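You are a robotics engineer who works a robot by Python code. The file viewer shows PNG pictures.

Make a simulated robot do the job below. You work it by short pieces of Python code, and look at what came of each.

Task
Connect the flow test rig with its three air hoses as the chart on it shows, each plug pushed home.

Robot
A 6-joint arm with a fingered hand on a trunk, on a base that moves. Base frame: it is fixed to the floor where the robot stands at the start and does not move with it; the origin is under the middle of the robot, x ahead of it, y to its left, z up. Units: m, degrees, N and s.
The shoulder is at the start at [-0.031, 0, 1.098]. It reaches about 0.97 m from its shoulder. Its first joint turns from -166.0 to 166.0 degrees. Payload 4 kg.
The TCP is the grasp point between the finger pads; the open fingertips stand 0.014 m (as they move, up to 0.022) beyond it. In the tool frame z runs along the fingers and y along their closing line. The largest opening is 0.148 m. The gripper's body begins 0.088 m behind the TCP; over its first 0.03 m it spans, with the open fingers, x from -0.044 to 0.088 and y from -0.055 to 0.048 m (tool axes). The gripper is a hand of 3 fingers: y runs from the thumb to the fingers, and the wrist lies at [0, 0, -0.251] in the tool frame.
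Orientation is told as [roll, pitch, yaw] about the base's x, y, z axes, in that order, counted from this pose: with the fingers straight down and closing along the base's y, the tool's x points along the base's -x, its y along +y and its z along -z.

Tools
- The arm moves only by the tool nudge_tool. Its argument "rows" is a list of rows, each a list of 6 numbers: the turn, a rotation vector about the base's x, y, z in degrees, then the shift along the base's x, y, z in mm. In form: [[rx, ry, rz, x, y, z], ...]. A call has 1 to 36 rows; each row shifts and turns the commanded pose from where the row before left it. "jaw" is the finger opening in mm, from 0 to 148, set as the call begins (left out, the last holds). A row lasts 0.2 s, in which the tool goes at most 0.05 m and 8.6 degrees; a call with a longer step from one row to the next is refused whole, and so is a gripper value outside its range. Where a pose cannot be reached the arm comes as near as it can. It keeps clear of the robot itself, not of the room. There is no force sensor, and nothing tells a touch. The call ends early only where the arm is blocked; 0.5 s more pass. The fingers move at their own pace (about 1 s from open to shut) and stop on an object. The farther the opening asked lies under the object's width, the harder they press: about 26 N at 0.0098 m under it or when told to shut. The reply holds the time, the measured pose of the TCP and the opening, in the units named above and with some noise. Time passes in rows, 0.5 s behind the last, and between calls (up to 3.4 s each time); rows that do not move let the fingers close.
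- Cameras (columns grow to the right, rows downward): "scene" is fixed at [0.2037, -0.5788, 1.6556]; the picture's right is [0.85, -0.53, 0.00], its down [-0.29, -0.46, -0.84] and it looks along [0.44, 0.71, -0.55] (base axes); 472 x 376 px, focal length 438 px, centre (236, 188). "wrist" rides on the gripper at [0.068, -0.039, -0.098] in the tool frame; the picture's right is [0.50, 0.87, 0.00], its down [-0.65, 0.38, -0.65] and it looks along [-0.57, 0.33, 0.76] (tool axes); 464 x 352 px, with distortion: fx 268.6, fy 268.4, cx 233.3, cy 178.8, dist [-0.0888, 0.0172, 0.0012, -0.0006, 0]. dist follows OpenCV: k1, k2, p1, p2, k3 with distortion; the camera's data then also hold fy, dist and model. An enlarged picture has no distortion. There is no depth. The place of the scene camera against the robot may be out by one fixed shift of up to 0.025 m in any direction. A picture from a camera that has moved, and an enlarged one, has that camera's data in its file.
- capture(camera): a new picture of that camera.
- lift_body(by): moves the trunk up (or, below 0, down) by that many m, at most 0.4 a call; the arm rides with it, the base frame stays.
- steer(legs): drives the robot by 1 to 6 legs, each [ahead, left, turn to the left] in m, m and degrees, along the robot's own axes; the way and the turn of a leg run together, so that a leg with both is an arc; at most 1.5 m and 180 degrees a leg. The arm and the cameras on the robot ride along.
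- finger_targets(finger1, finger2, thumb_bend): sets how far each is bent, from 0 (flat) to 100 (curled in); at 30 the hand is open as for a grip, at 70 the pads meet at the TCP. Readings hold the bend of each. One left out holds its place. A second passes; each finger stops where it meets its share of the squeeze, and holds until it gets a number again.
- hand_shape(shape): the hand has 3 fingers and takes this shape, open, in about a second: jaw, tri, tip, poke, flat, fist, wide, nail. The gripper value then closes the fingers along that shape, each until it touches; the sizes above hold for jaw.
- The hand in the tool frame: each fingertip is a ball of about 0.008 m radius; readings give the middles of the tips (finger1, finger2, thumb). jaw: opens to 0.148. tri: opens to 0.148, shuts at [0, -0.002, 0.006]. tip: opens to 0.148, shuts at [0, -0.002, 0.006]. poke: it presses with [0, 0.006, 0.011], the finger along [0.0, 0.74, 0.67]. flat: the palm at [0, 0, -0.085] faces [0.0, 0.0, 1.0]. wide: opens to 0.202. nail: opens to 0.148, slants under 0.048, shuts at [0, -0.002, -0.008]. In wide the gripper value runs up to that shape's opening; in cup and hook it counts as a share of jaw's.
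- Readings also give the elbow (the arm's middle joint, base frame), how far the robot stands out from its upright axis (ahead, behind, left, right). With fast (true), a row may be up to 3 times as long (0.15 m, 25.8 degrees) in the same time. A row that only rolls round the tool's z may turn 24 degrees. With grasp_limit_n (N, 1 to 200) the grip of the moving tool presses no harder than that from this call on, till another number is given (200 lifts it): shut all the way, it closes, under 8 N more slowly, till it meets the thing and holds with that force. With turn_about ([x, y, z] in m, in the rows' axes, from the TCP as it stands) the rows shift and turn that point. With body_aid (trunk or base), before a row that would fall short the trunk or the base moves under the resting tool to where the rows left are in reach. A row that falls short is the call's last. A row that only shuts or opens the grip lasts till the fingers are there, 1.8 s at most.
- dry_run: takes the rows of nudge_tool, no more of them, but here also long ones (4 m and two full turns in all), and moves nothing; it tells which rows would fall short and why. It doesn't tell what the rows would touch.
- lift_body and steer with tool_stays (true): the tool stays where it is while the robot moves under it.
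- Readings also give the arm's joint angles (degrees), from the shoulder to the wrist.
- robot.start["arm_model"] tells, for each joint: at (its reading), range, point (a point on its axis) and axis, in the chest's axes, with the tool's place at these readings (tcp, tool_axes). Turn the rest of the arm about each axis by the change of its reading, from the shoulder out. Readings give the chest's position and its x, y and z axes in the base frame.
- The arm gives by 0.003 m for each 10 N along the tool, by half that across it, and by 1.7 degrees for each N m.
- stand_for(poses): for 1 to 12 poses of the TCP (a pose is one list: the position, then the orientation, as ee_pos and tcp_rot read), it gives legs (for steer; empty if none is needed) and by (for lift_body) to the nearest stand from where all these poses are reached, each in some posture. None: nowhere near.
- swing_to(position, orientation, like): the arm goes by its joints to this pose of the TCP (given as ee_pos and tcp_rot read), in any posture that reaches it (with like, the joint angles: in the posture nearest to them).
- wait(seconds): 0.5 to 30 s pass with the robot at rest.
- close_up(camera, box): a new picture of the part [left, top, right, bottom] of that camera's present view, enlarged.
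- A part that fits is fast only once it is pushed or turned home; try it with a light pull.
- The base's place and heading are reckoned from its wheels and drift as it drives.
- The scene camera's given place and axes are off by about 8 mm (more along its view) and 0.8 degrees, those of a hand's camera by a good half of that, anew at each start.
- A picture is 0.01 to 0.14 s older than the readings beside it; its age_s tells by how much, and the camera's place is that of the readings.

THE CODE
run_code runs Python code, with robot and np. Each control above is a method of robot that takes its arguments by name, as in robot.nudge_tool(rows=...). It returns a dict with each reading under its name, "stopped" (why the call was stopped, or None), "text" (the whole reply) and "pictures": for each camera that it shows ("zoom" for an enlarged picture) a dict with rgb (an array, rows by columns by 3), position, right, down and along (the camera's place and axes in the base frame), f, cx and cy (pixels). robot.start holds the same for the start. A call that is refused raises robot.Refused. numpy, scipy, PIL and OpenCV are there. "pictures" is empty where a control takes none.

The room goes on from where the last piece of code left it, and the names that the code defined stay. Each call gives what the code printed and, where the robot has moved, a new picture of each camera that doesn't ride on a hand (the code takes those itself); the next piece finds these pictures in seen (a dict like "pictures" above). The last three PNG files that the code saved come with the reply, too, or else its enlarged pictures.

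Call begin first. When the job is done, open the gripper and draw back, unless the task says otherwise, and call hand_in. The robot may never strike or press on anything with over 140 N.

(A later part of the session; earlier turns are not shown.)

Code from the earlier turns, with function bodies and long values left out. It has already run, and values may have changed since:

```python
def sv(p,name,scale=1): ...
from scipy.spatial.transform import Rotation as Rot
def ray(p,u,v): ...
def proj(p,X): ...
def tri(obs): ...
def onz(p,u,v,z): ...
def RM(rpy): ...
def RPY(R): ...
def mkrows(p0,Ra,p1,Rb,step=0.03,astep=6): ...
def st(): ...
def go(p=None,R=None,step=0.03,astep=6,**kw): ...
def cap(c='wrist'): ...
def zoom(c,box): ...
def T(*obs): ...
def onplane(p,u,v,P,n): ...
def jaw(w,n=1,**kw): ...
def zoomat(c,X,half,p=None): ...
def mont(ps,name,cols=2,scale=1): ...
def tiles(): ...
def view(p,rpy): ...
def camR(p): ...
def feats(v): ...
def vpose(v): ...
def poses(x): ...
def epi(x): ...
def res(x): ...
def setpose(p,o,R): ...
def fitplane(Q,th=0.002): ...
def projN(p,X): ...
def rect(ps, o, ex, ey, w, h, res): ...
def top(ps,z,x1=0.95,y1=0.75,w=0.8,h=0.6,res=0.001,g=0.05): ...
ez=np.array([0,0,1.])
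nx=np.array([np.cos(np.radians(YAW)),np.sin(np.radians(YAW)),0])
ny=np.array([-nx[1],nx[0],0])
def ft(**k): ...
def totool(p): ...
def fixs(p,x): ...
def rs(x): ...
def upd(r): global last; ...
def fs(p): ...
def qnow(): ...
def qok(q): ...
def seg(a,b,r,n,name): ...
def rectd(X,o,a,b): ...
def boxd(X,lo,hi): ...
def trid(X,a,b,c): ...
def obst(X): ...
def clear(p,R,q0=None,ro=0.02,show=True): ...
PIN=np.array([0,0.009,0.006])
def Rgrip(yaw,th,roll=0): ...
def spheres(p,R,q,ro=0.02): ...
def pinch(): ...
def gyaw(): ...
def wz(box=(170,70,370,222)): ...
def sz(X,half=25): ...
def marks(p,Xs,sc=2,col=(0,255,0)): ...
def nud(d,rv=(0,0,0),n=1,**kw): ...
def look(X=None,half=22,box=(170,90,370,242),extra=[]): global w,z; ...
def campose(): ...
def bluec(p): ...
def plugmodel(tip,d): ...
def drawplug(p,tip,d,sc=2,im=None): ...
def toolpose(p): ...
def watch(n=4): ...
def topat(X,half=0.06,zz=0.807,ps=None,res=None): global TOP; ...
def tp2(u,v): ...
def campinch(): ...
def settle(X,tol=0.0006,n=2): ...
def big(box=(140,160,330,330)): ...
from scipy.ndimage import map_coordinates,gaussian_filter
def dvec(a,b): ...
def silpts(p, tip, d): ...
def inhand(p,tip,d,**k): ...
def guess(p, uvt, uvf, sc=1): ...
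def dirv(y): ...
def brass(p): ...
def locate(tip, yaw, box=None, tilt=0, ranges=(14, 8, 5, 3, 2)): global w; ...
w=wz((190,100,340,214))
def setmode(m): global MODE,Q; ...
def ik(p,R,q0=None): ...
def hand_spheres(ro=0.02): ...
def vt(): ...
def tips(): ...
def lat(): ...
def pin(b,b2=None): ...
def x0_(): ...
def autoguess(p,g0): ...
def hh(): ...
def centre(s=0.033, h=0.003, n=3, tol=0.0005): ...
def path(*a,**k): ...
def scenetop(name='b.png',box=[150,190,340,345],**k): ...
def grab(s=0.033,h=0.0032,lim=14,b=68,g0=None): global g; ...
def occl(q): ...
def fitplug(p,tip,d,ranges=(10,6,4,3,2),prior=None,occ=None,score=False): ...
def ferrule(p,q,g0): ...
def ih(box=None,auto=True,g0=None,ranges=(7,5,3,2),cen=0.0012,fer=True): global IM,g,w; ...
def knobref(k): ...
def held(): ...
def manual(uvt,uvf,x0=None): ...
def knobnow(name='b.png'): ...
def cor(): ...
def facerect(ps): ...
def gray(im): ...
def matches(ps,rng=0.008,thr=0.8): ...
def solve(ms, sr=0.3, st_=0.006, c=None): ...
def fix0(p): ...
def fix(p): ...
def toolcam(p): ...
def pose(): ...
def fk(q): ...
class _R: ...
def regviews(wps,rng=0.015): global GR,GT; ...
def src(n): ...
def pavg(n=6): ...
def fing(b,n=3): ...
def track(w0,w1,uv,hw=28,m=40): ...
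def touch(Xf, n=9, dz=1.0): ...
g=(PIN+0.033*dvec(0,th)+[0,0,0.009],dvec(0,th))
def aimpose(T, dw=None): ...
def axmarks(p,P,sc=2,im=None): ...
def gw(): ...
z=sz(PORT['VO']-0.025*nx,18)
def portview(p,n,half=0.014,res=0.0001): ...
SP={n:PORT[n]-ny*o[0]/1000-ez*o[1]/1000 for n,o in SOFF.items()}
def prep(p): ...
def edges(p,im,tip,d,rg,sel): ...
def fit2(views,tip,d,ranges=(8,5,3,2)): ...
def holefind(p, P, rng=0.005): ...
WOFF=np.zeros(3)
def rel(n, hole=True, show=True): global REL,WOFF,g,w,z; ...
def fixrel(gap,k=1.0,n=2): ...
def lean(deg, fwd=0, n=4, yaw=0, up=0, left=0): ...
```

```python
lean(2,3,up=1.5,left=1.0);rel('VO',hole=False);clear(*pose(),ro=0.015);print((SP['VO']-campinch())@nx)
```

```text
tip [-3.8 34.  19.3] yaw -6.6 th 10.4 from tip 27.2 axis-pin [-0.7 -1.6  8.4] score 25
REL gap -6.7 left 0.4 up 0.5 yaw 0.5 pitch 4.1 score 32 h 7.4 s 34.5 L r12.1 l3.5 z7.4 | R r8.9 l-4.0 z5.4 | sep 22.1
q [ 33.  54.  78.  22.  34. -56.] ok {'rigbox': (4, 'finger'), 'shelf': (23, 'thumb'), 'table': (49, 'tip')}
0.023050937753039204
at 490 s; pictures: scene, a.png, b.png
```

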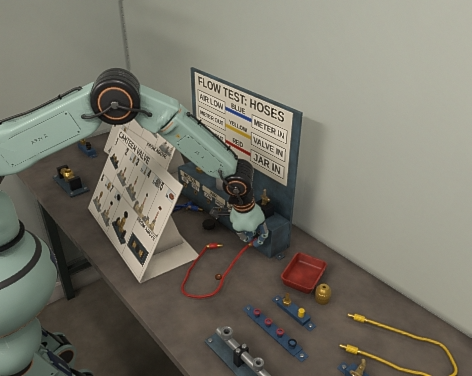

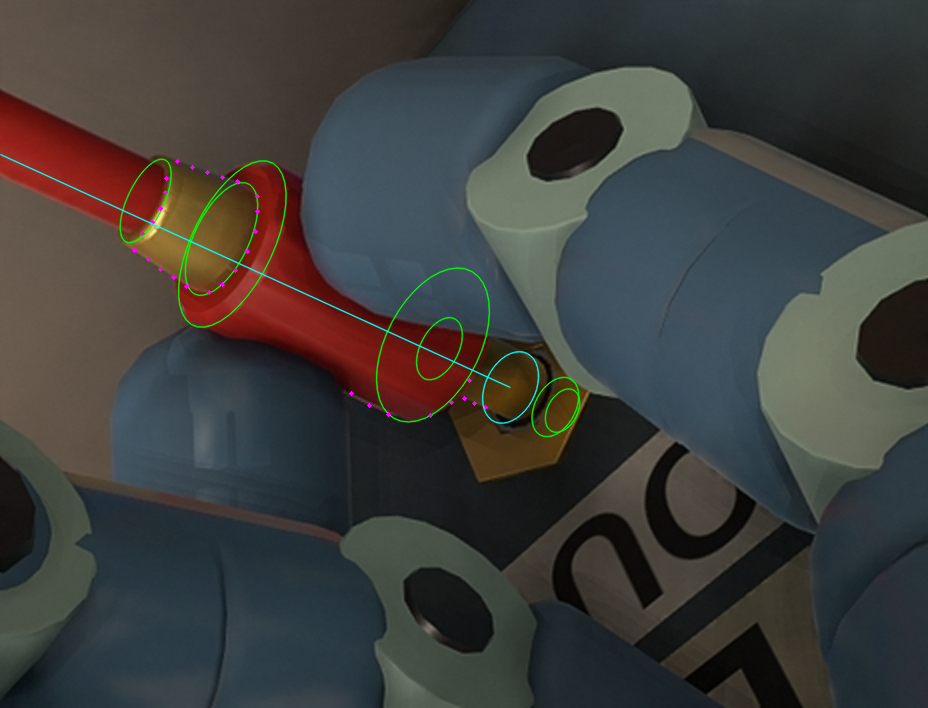

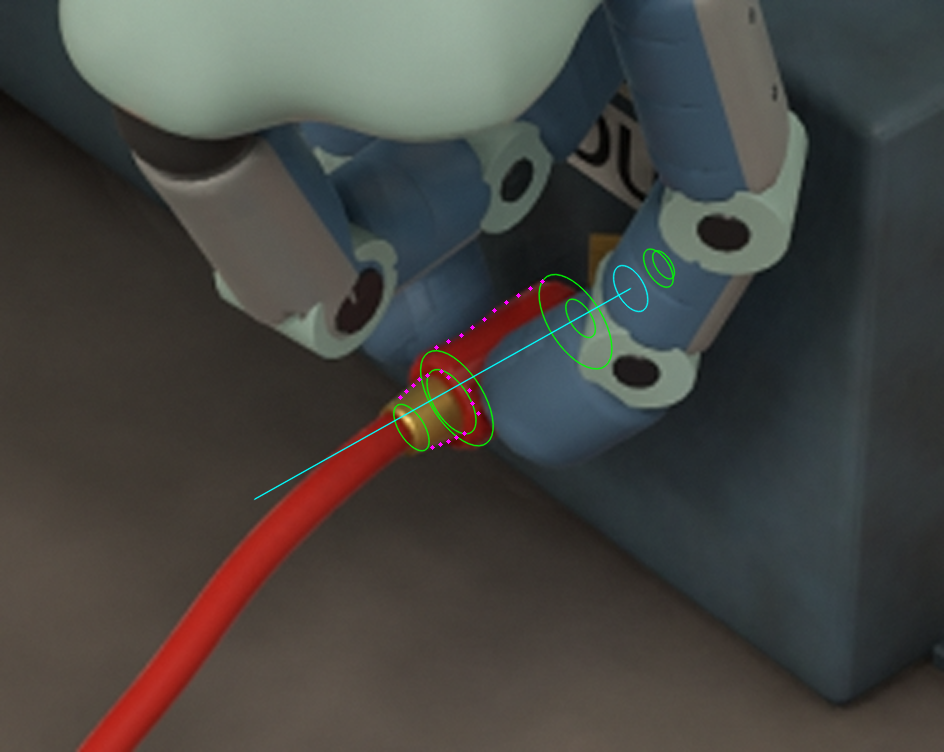

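```python
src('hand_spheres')
f=fix(cap());q=toolcam(f);p,R=toolpose(f);p=p+WOFF
e1=np.array([.866,.5,0]);l1=np.array([.5,-.866,0]);e2=np.array([-.866,.5,0]);l2=np.array([.5,.866,0])
for nm,uv,dl in [('distal',(568,242),0.0028),('prox',(685,305),0.0018)]:
    X=onplane(q,uv[0]/2,uv[1]/2,l1*(0.0105+dl),l1);print('L',nm,'r %.1f z %.1f'%(X@e1*1e3,X[2]*1e3),'dist',np.linalg.norm(X-q['position']), 'cap to face',(SP['VO']-(p+R@X))@nx*1e3)
for nm,uv,dl in [('distal',(635,371),0.003),('prox',(723,232),0.002)]:
    X=onplane(z,uv[0]/2,uv[1]/2,p-R@l2*(0.0105+dl),R@l2);Xt=R.T@(X-p);print('R',nm,'r %.1f z %.1f'%(Xt@e2*1e3,Xt[2]*1e3),'cap to face',(SP['VO']-X)@nx*1e3,'across.nx',(R@l2)@nx,(R@l1)@nx)
sv(wz((260,90,400,196)),'a.png',2)
```

```text
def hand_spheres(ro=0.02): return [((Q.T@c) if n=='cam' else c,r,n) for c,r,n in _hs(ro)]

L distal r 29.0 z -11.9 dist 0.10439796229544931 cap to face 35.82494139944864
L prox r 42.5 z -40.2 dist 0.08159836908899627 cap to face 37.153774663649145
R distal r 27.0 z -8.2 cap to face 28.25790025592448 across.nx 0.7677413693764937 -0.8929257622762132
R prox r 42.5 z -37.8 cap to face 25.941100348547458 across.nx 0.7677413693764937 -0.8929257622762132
at 490 s; pictures: a.png
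```

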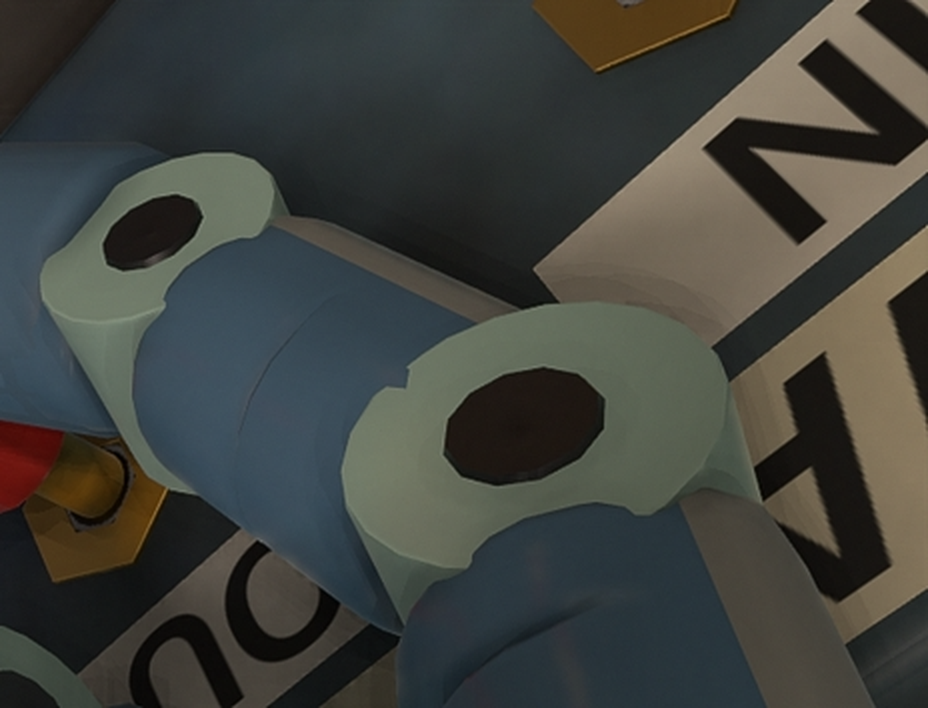

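```python
Pq=SP['VO']-0.03*nx
def sfer(z0,z1,X):
    dl,sc=track(z0,z1,proj(z0,X),hw=24,m=45);A=np.c_[proj(z0,X+0.001*nx)-proj(z0,X),proj(z0,X+0.001*ez)-proj(z0,X)]
    return np.linalg.solve(A,dl).round(2),round(float(sc),2)
z0=sz(Pq,18);Xf=REL['t']-0.043*REL['d'];ims=[z0]
for k in range(3):
    nud(-1.7*nx);z1=sz(Pq,18);print(sfer(z0,z1,Xf),lat());ims.append(z1)
mont(ims,'a.png')
rel('VO',hole=False,show=False);sv({'rgb':IM},'b.png')
```

```text
(array([-0.12,  0.01]), 0.99) L r12.4 l1.1 z7.5 | R r9.7 l-3.4 z6.0 | sep 21.7
(array([-0.13,  1.09]), 0.97) L r12.4 l1.1 z7.5 | R r10.3 l-3.5 z6.0 | sep 22.3
(array([-0.45,  0.45]), 0.97) L r13.5 l0.4 z7.7 | R r10.9 l-3.7 z6.2 | sep 23.6
tip [-4.2 36.6 20.7] yaw -5.7 th 10.0 from tip 30.0 axis-pin [-1.3 -1.8  9.5] score 24
REL gap -4.9 left -0.1 up 1.1 yaw 0.7 pitch 3.2 score 35 h 8.2 s 34.6 L r13.5 l0.4 z7.7 | R r10.9 l-3.7 z6.2 | sep 23.6
at 492 s; pictures: scene, a.png, b.png
```

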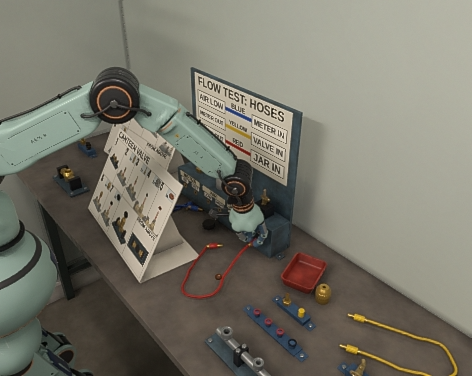

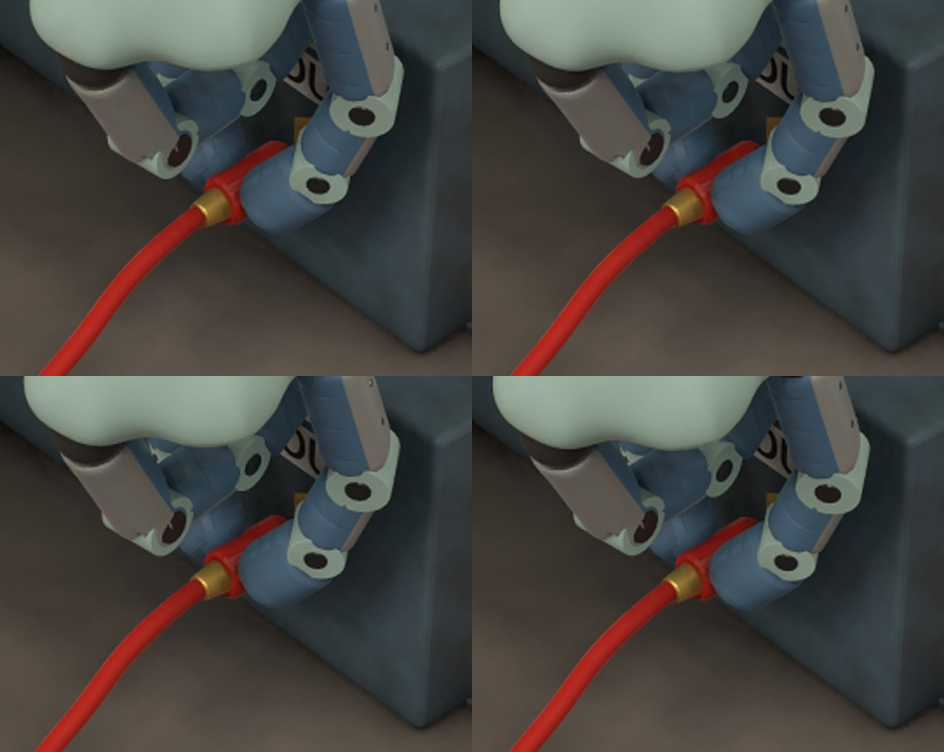

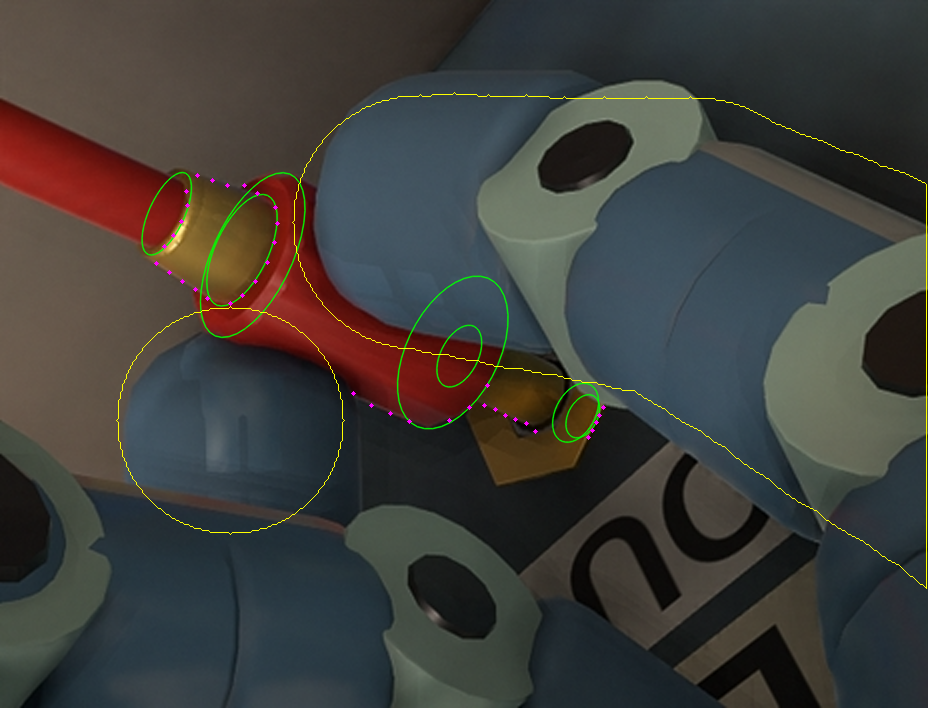

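```python
for k in range(2):
    nud(-1.2*nx);z1=sz(Pq,18);print(sfer(z0,z1,Xf),lat(),(SP['VO']-campinch())@nx)
sv(z1,'a.png',2);sv(wz((225,135,300,192)),'b.png',2)
```

```text
(array([-2.91, -0.37]), 0.97) L r13.5 l0.4 z7.7 | R r10.9 l-3.7 z6.2 | sep 23.6 0.030070686647706145
(array([-4.28, -0.6 ]), 0.97) L r13.5 l0.4 z7.7 | R r10.9 l-3.7 z6.2 | sep 23.6 0.030551239894517038
at 493 s; pictures: scene, a.png, b.png
```

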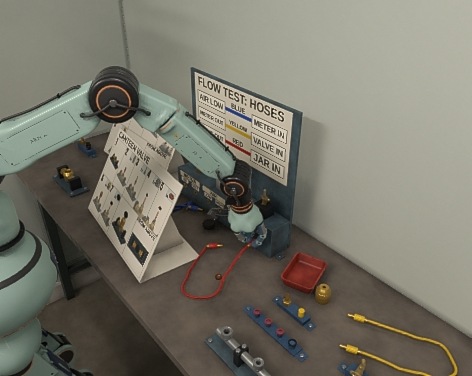

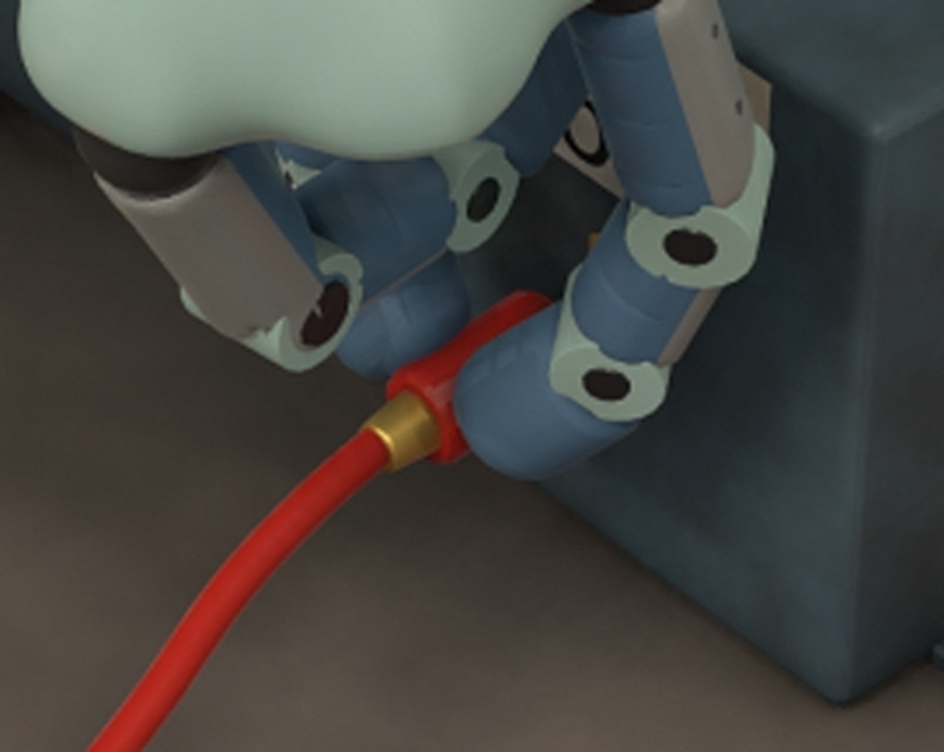

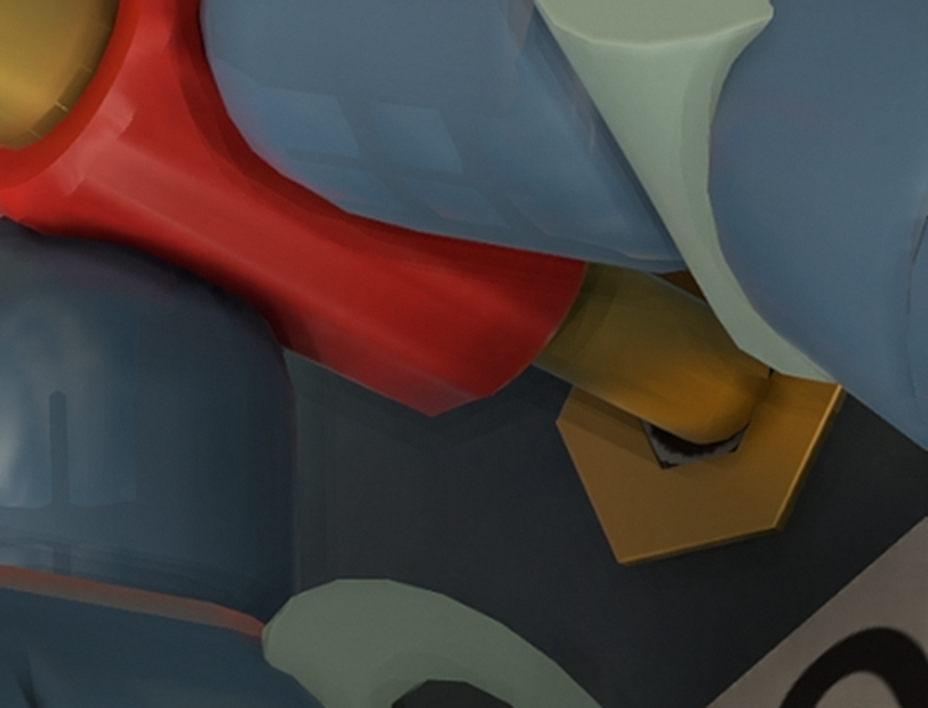

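```python
def fview(p,n,half=0.012,res=0.00004,gam=0.6):
    P=SP[n]-WOFF;im=rect([p],P+half*ny+half*ez,-ny,-ez,2*half,2*half,res)
    im=(255*(im/max(60,np.percentile(im,99.5))).clip(0,1)**gam).astype('uint8');return np.ascontiguousarray(im)
w_in=w;w_now=wz((240,135,300,180))
mont([fview(w_in,'VO'),fview(w_now,'VO')],'a.png')
f=fix(cap());u,v=proj(f,SP['VI']);sv({'rgb':fview(wz((u-40,v-30,u+40,v+30)),'VI')},'b.png')
```

```text
at 493 s; pictures: a.png, b.png
```

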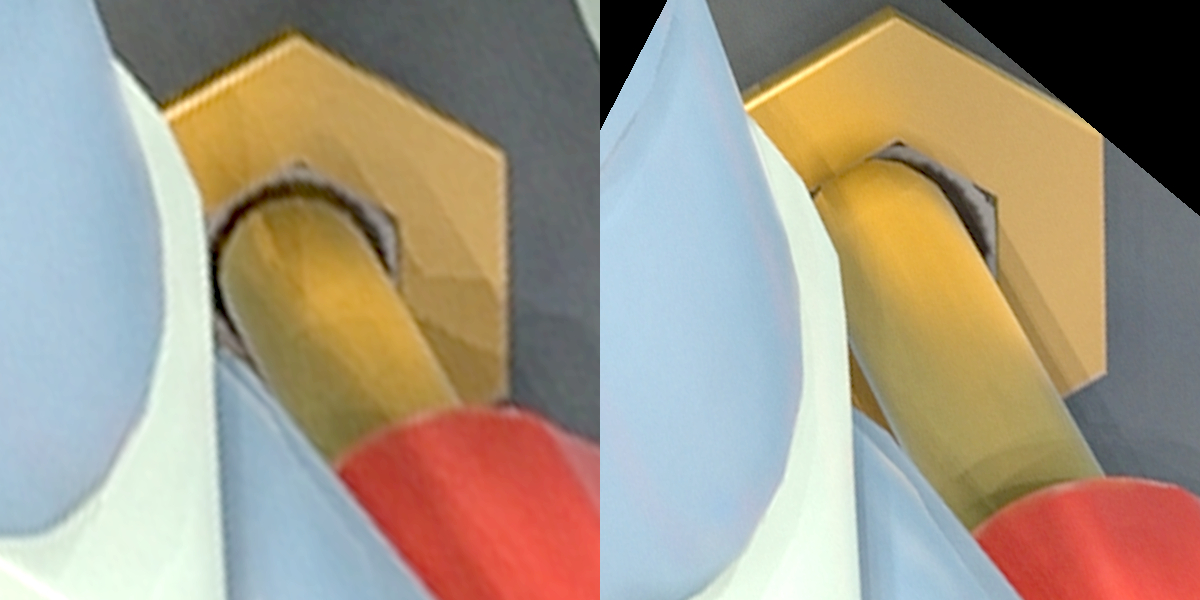

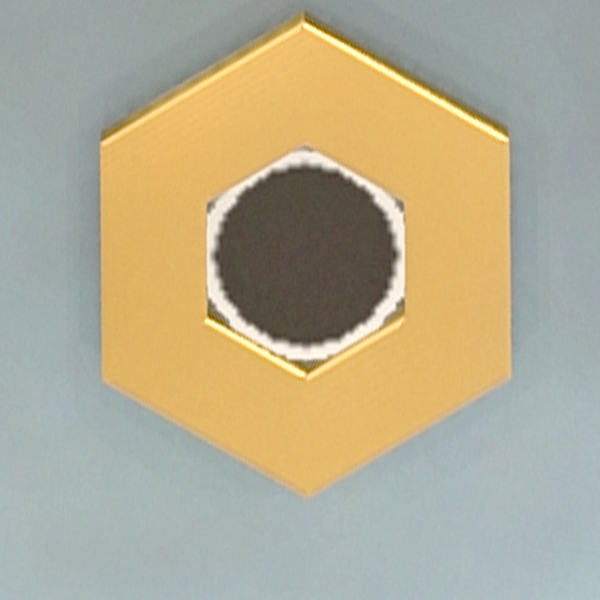

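```python
nud(-4*nx,n=2);rel('VO')
def square(gap,pitch=0,yaw=0,n=3):
    # turn the hand about the plug's tip so that the plug lies along the port's axis, tip at gap
    dw=nx+np.tan(np.radians(yaw))*ny+np.tan(np.radians(pitch))*ez;dw/=np.linalg.norm(dw)
    rv=np.degrees(np.cross(REL['d'],dw));p,R=pose();c=R@g[0];rows=[];prev=np.zeros(3)
    sh=1000*((REL['gap']-gap)*nx-REL['left']*ny-REL['up']*ez)
    for i in range(1,n+1):
        s_=(c-Rot.from_rotvec(rv*i/n,degrees=True).as_matrix()@c)*1000+sh*i/n
        rows.append(list(map(float,np.r_[rv/n,s_-prev])));prev=s_
    upd(robot.nudge_tool(rows=rows))
square(0.004);rel('VO')
```

```text
tip [-3.4 35.9 18.5] yaw -6.1 th 8.4 from tip 28.7 axis-pin [-0.4 -1.3  8.3] score 28
hole score 0.87 WOFF [-0.3  2.1 -1.2]
REL gap 2.5 left 1.6 up 0.5 yaw 1.4 pitch 7.3 score 42 h 9.3 s 35.0 L r13.5 l0.4 z7.7 | R r10.9 l-3.7 z6.2 | sep 23.6
tip [-3.1 36.2 17.5] yaw -5.8 th 6.8 from tip 28.6 axis-pin [-0.3 -1.   8.2] score 25
hole score 0.99 WOFF [ 0.4  2.1 -0.5]
REL gap 3.1 left 0.6 up 0.1 yaw -0.3 pitch 0.6 score 42 h 9.6 s 35.6 L r13.5 l0.4 z7.7 | R r10.9 l-3.7 z6.2 | sep 23.6
at 494 s; pictures: scene, a.png, b.png
```

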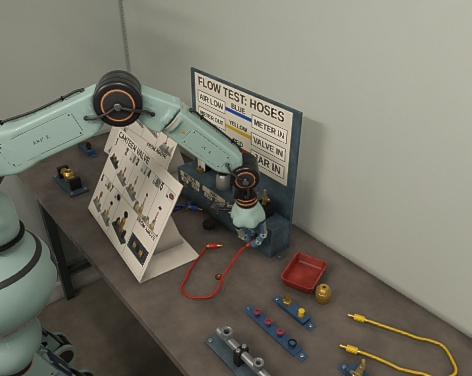

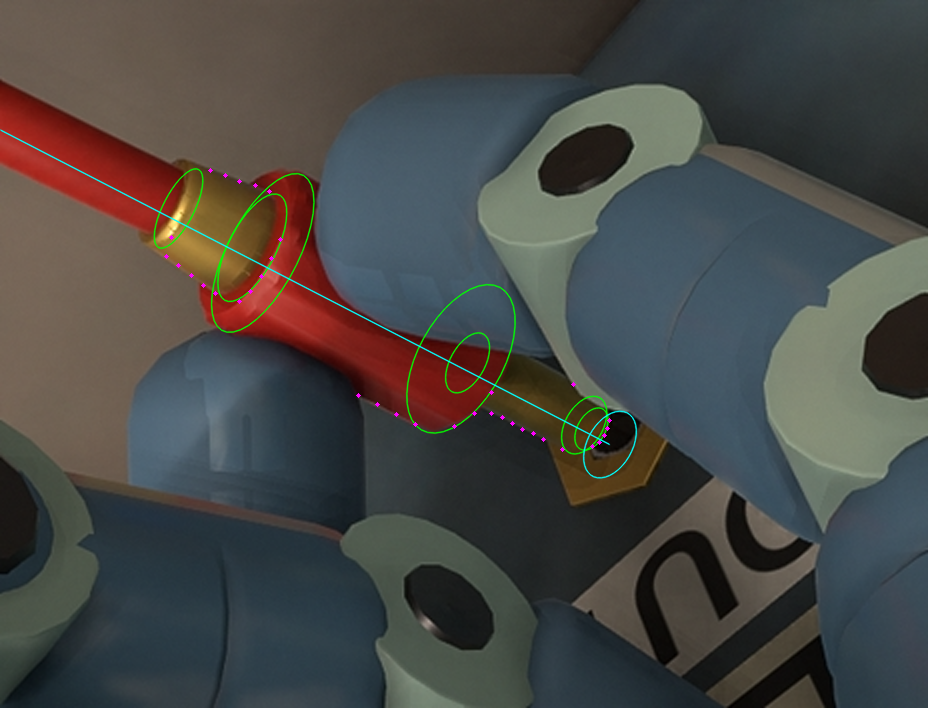

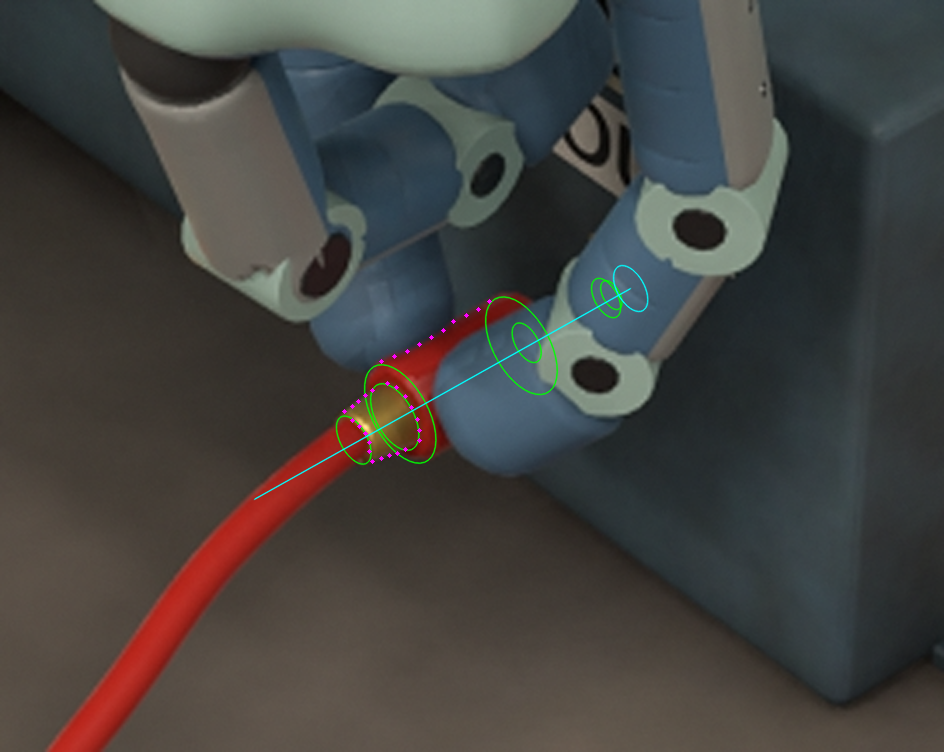

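```python
def holefind(p,P,rng=0.0045):
    # offset (along ny, up) of the port's brass hex from P, in the face plane (upper and side edges)
    res=0.0001;half=0.016;im=rect([p],P+half*ny+half*ez,-ny,-ez,2*half,2*half,res).astype(float)
    B=gaussian_filter((im[...,0]-im[...,2])/(im.sum(-1)+15),1.2);c=half/res;m=int(rng/res)
    uu,vv=np.meshgrid(np.arange(-m,m+1),np.arange(-m,m+1));S=np.zeros(uu.shape);k=0
    for a_ in np.radians([0,-60,-120,180,60,120]):
        n_=np.array([np.cos(a_),np.sin(a_)]);t_=np.array([-n_[1],n_[0]])
        for s_ in np.linspace(-42,42,9):
            o=n_*86+t_*s_;i_=n_*78+t_*s_
            d_=map_coordinates(B,[c+vv+i_[1],c+uu+i_[0]],order=1,mode='nearest')-map_coordinates(B,[c+vv+o[1],c+uu+o[0]],order=1,mode='nearest')
            S+=np.clip(d_/0.25,-0.3,1)
    S=gaussian_filter(S,1.5);i,j=np.unravel_index(S.argmax(),S.shape)
    return -uu[i,j]*res,-vv[i,j]*res,S.max()/18
WOFF=np.array([0.0014,0.0006,0.0012])
rel('VO')
```

```text
tip [-3.2 36.3 17.6] yaw -5.8 th 6.7 from tip 28.6 axis-pin [-0.3 -1.   8.3] score 26
hole score 1.14 WOFF [0.8 0.3 0.7]
REL gap 4.2 left -0.5 up 2.7 yaw 0.2 pitch 1.8 score 45 h 8.9 s 34.1 L r13.5 l0.4 z7.7 | R r10.9 l-3.7 z6.2 | sep 23.6
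at 494 s; pictures: a.png, b.png
```

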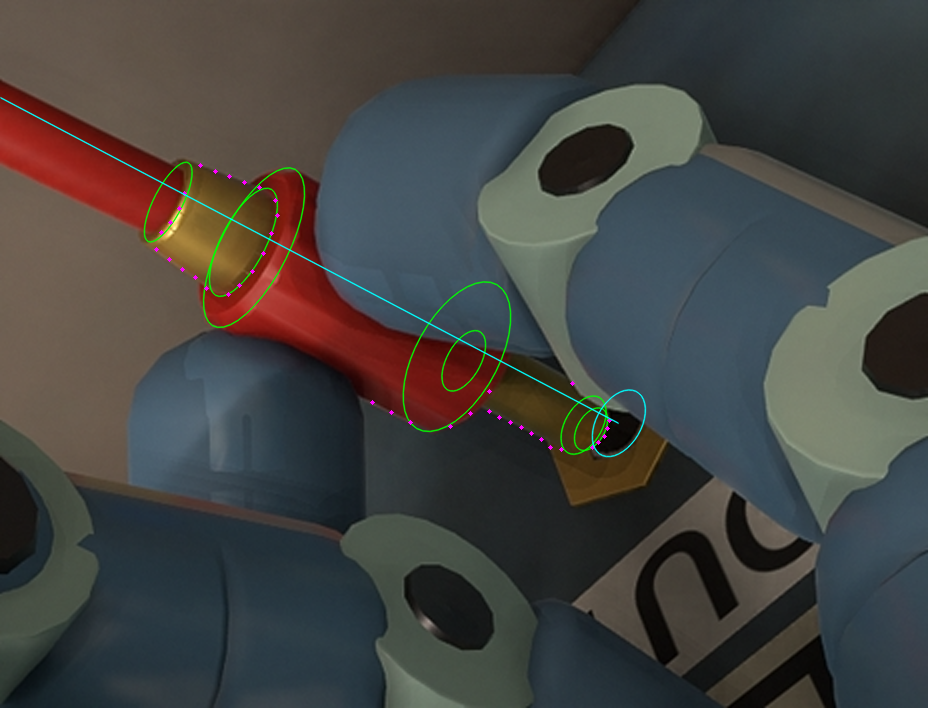

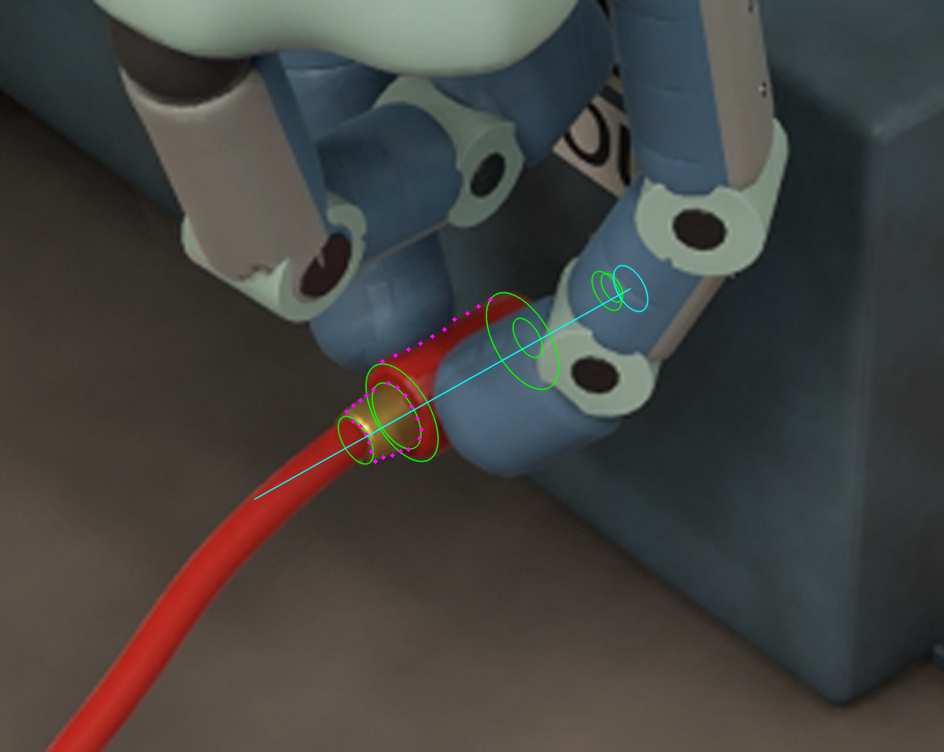

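```python
square(0.002,pitch=-0.5);rel('VO',show=False)
square(0.0005,pitch=-0.5,n=2);rel('VO',show=False)
for k in range(4):
    nud(1.5*nx);rel('VO',show=k==3);print('     pinch to face %.1f'%((SP['VO']-WOFF-campinch())@nx*1e3))
```

```text
tip [-3.  36.2 17.2] yaw -5.8 th 6.4 from tip 28.4 axis-pin [-0.2 -0.9  8. ] score 26
hole score 1.23 WOFF [1.2 1.5 0.5]
REL gap 1.6 left -0.1 up -0.3 yaw -0.1 pitch -0.3 score 43 h 9.5 s 34.9 L r13.5 l0.4 z7.7 | R r10.9 l-3.7 z6.2 | sep 23.6
tip [-2.9 36.3 17. ] yaw -5.5 th 6.0 from tip 28.5 axis-pin [-0.2 -0.9  8. ] score 25
hole score 1.29 WOFF [0.9 0.5 0.5]
REL gap 0.5 left 0.0 up 0.7 yaw 0.0 pitch -0.5 score 42 h 9.1 s 34.2 L r13.5 l0.4 z7.7 | R r10.9 l-3.7 z6.2 | sep 23.6
tip [-2.1 37.7 16. ] yaw -2.5 th 1.1 from tip 29.0 axis-pin [-0.8 -0.2  9.4] score 22
hole score 1.27 WOFF [2.2 1.8 1.2]
REL gap -1.1 left 0.3 up 0.7 yaw 0.1 pitch 0.2 score 41 h 9.0 s 34.2 L r13.5 l0.4 z7.7 | R r10.9 l-3.7 z6.2 | sep 23.6
     pinch to face 28.5
tip [-2.9 37.3 17.3] yaw -4.0 th 3.8 from tip 29.1 axis-pin [-0.8 -0.7  9.4] score 24
hole score 1.41 WOFF [ 0.6 -0.3  0.6]
REL gap -2.4 left 0.1 up 0.1 yaw 0.1 pitch -0.9 score 41 h 8.9 s 34.1 L r13.5 l0.4 z7.7 | R r10.9 l-3.7 z6.2 | sep 23.6
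     pinch to face 27.0
tip [-2.8 36.4 17. ] yaw -5.0 th 5.2 from tip 28.4 axis-pin [-0.4 -0.8  8.5] score 24
hole score 1.31 WOFF [1.2 2.1 0.2]
REL gap -3.2 left 0.4 up -0.1 yaw 0.1 pitch -0.5 score 43 h 8.3 s 33.5 L r13.5 l0.4 z7.7 | R r10.9 l-3.7 z6.2 | sep 23.6
     pinch to face 25.7
tip [-2.6 35.3 17.8] yaw -1.1 th -4.3 from tip 25.4 axis-pin [-2.1  1.  13.7] score 21
hole score 1.07 WOFF [0.9 0.4 0.6]
REL gap -3.6 left 0.4 up -0.7 yaw 3.4 pitch 7.1 score 45 h 16.1 s 30.4 L r12.1 l0.3 z6.6 | R r12.7 l-3.3 z5.3 | sep 23.3
     pinch to face 24.3
at 499 s; pictures: scene, a.png, b.png
```

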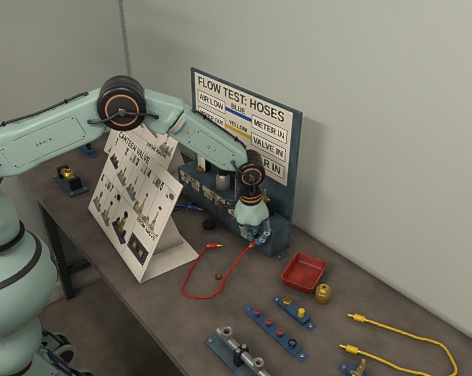

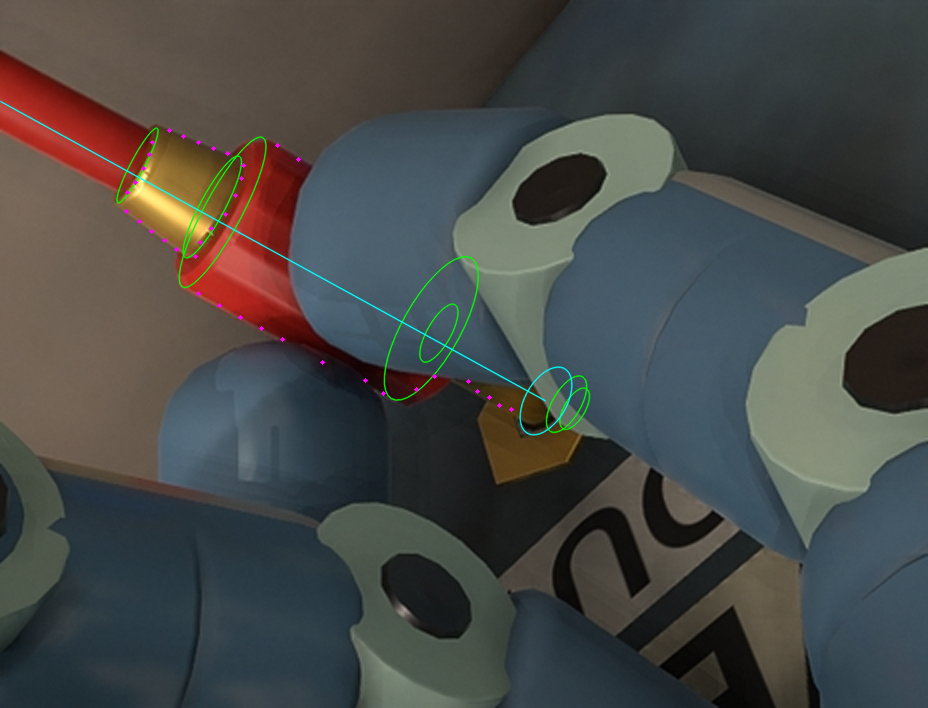

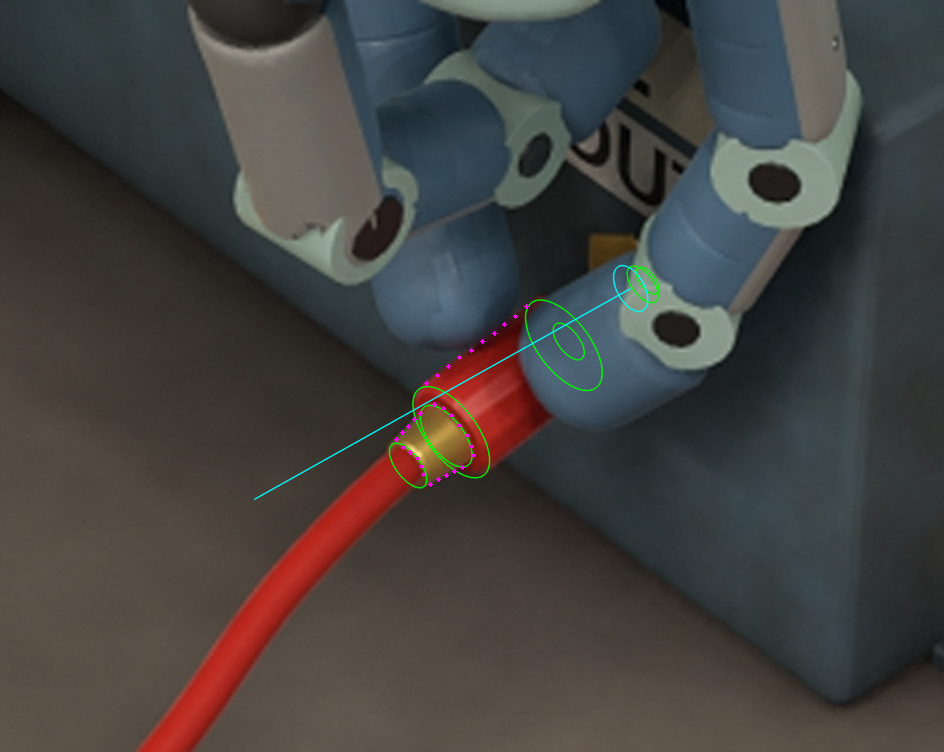

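```python
T0,D0=REL['t'].copy(),REL['d'].copy()
nud(-6*nx+3*ez,n=2);pin(62)
hd=np.degrees(np.arctan2(D0[1],D0[0]))
X=T0-WOFF-0.035*D0
path([(X+[0,0,0.016],Rgrip(hd,22))],step=0.005,astep=4)
def setg(T,D):
    global g
    p,R=toolpose(fix(cap()));g=(R.T@(T-WOFF-p),R.T@D)
setg(T0,D0);rel('VO')
```

```text
pin 62 62 [62.0, 62.0, 100.0] L r22.2 l-0.2 z5.7 | R r22.3 l-0.2 z5.8 | sep 38.5 500.7
rows 5 q end [ 35.  52.  87.  40.  25. -71.]  {'rigbox': (13, 'finger'), 'shelf': (31, 'thumb')}
pinch [0.7741 0.2273 0.8581] yaw 12.1 j [34.9, 51.6, 0.0, 86.4, 39.4, 25.4, -70.5] t 502.2
tip [-1.3 37.  29.3] yaw -1.9 th 14.9 from tip 33.1 axis-pin [-0.2 -4.  14.8] score 36
hole score 1.47 WOFF [-0.1 -0.3 -0. ]
REL gap -3.3 left 0.3 up 0.1 yaw 2.9 pitch 9.1 score 60 h 15.5 s 30.8 L r22.2 l-0.2 z5.7 | R r21.8 l0.4 z6.7 | sep 37.8
at 502 s; pictures: scene, a.png, b.png
```

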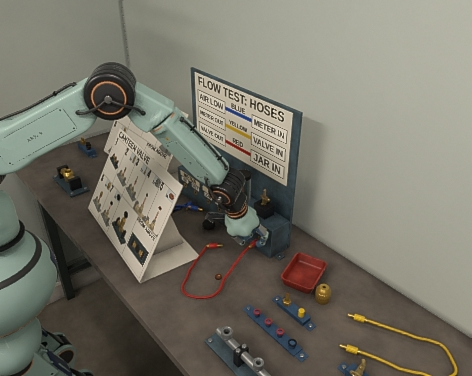

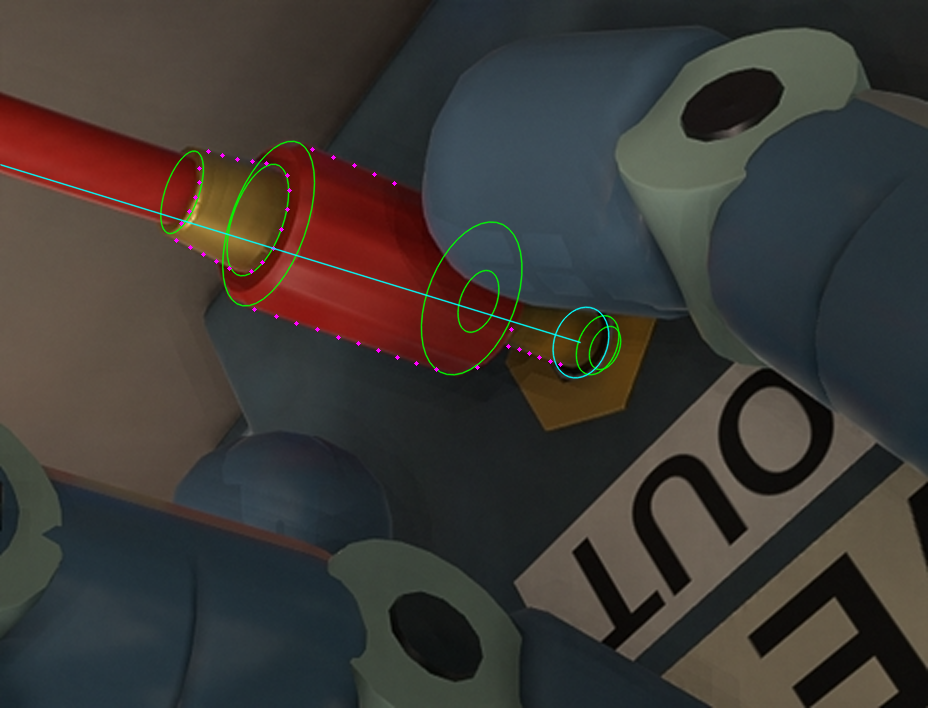

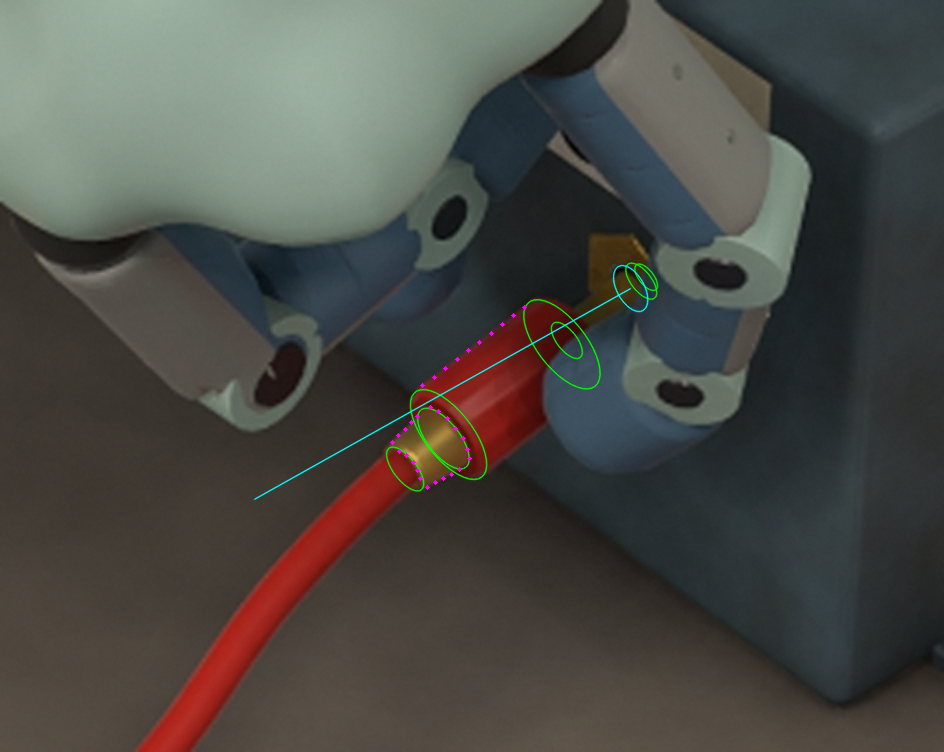

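```python
T0,D0=REL['t'].copy(),REL['d'].copy()
hd=np.degrees(np.arctan2(D0[1],D0[0]))
X=T0-WOFF-0.034*D0
path([(X+[0,0,0.010],Rgrip(hd+1,27)),(X+[0,0,0.001],Rgrip(hd+1,27))],step=0.004,astep=3)
setg(T0,D0);rel('VO',show=False)
def topinch(s,h=0.0):
    t_,d_=g;p,R=pose();up=np.cross(np.array([1.,0,0]),d_);c=PIN+[x0_(),0,0]
    e=R@(t_-s*d_-h*up-c);print('  move',(e*1000).round(1));nud(e*1000,n=2)
topinch(0.034);setg(REL['t'],REL['d']);pin(64.5);rel('VO')
```

```text
rows 5 q end [ 36.  53.  89.  60.  22. -92.]  {'rigbox': (16, 'finger'), 'shelf': (38, 'finger'), 'table': (37, 'tip')}
pinch [0.7759 0.2292 0.8435] yaw 12.3 j [35.9, 52.8, 0.0, 89.7, 60.5, 22.0, -92.5] t 503.6
tip [-1.1 39.7 16. ] yaw -2.4 th 20.2 from tip 32.2 axis-pin [ 0.2  0.4 -1.2] score 35
hole score 2.11 WOFF [-0.3 -0.3 -0.4]
REL gap -3.1 left 0.6 up 0.8 yaw 3.6 pitch 9.5 score 54 h 0.6 s 31.7 L r22.2 l-0.2 z5.7 | R r21.8 l0.4 z6.7 | sep 37.8
  move [ 0.2 -1.  -0.1]
pin 64.5 64.5 [64.0, 64.0, 100.0] L r17.7 l-0.8 z6.3 | R r18.9 l0.5 z6.3 | sep 31.0 505.1
tip [ 1.2 40.4 14.8] yaw -0.5 th 19.0 from tip 32.6 axis-pin [ 1.4  0.6 -1.8] score 35
hole score 1.65 WOFF [ 0.2 -0.2  0.5]
REL gap -3.3 left 0.5 up 0.7 yaw 3.7 pitch 8.8 score 46 h -0.8 s 32.9 L r17.7 l-0.8 z6.3 | R r18.9 l0.5 z6.3 | sep 31.0
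at 505 s; pictures: scene, a.png, b.png
```

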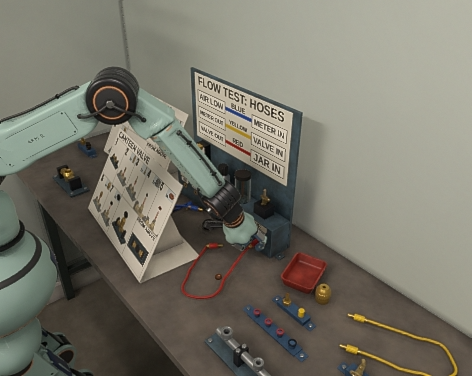

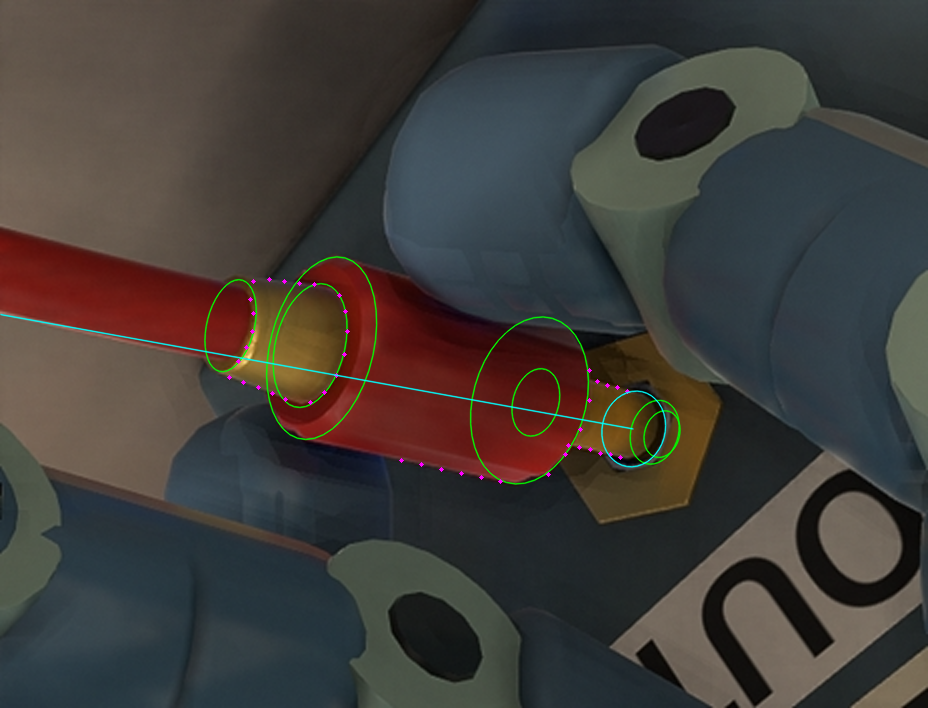

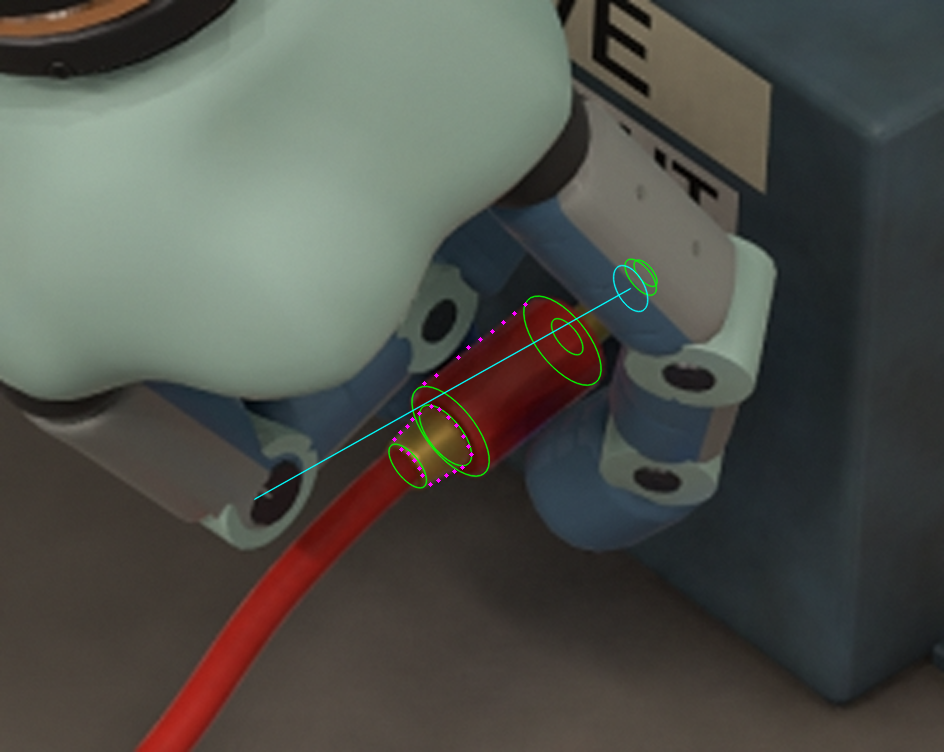

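```python
nud(1.0*ny);pin(66);nud(0.7*nx,grasp_limit_n=20);pin(68);watch(1);setg(REL['t'],REL['d']);rel('VO',show=False)
square(-0.0040,pitch=0,n=4);rel('VO')
```

```text
pin 66 66 [66.0, 66.0, 100.0] L r14.8 l-0.0 z6.8 | R r14.8 l-0.4 z7.3 | sep 25.8 506.9
pin 68 68 [71.0, 67.0, 100.0] L r5.7 l-1.8 z3.9 | R r13.1 l0.3 z5.4 | sep 15.5 508.9
   509.4 L r5.7 l-1.8 z3.9 | R r13.1 l0.3 z5.4 | sep 15.5 [71.0, 67.0, 100.0]
code41:13: RuntimeWarning: invalid value encountered in sqrt
  nn=v*(r/D)+sg*l*np.sqrt(1-(r/D)**2);out.append((c+r*nn,nn,tag))
tip [ 2.9 32.5 -0.3] yaw -12.2 th 19.4 from tip 19.0 axis-pin [  6.8   6.  -12.6] score 9
hole score 0.27 WOFF [ 0.2 -0.2  0.5]
REL gap 11.2 left 2.8 up 12.1 yaw -7.3 pitch 7.1 score 13 h -12.0 s 22.3 L r5.7 l-1.8 z3.9 | R r13.1 l0.3 z5.4 | sep 15.5
tip [-4.9 42.3  4.9] yaw -6.8 th 5.0 from tip 33.4 axis-pin [-0.9  0.2 -4. ] score 15
hole score 1.34 WOFF [-0.1  0.3 -0.2]
REL gap -15.4 left -5.2 up -3.1 yaw 2.4 pitch 12.6 score 14 h -4.7 s 35.6 L r5.7 l-1.8 z3.9 | R r12.3 l-0.7 z6.1 | sep 15.2
at 511 s; pictures: scene, a.png, b.png
```

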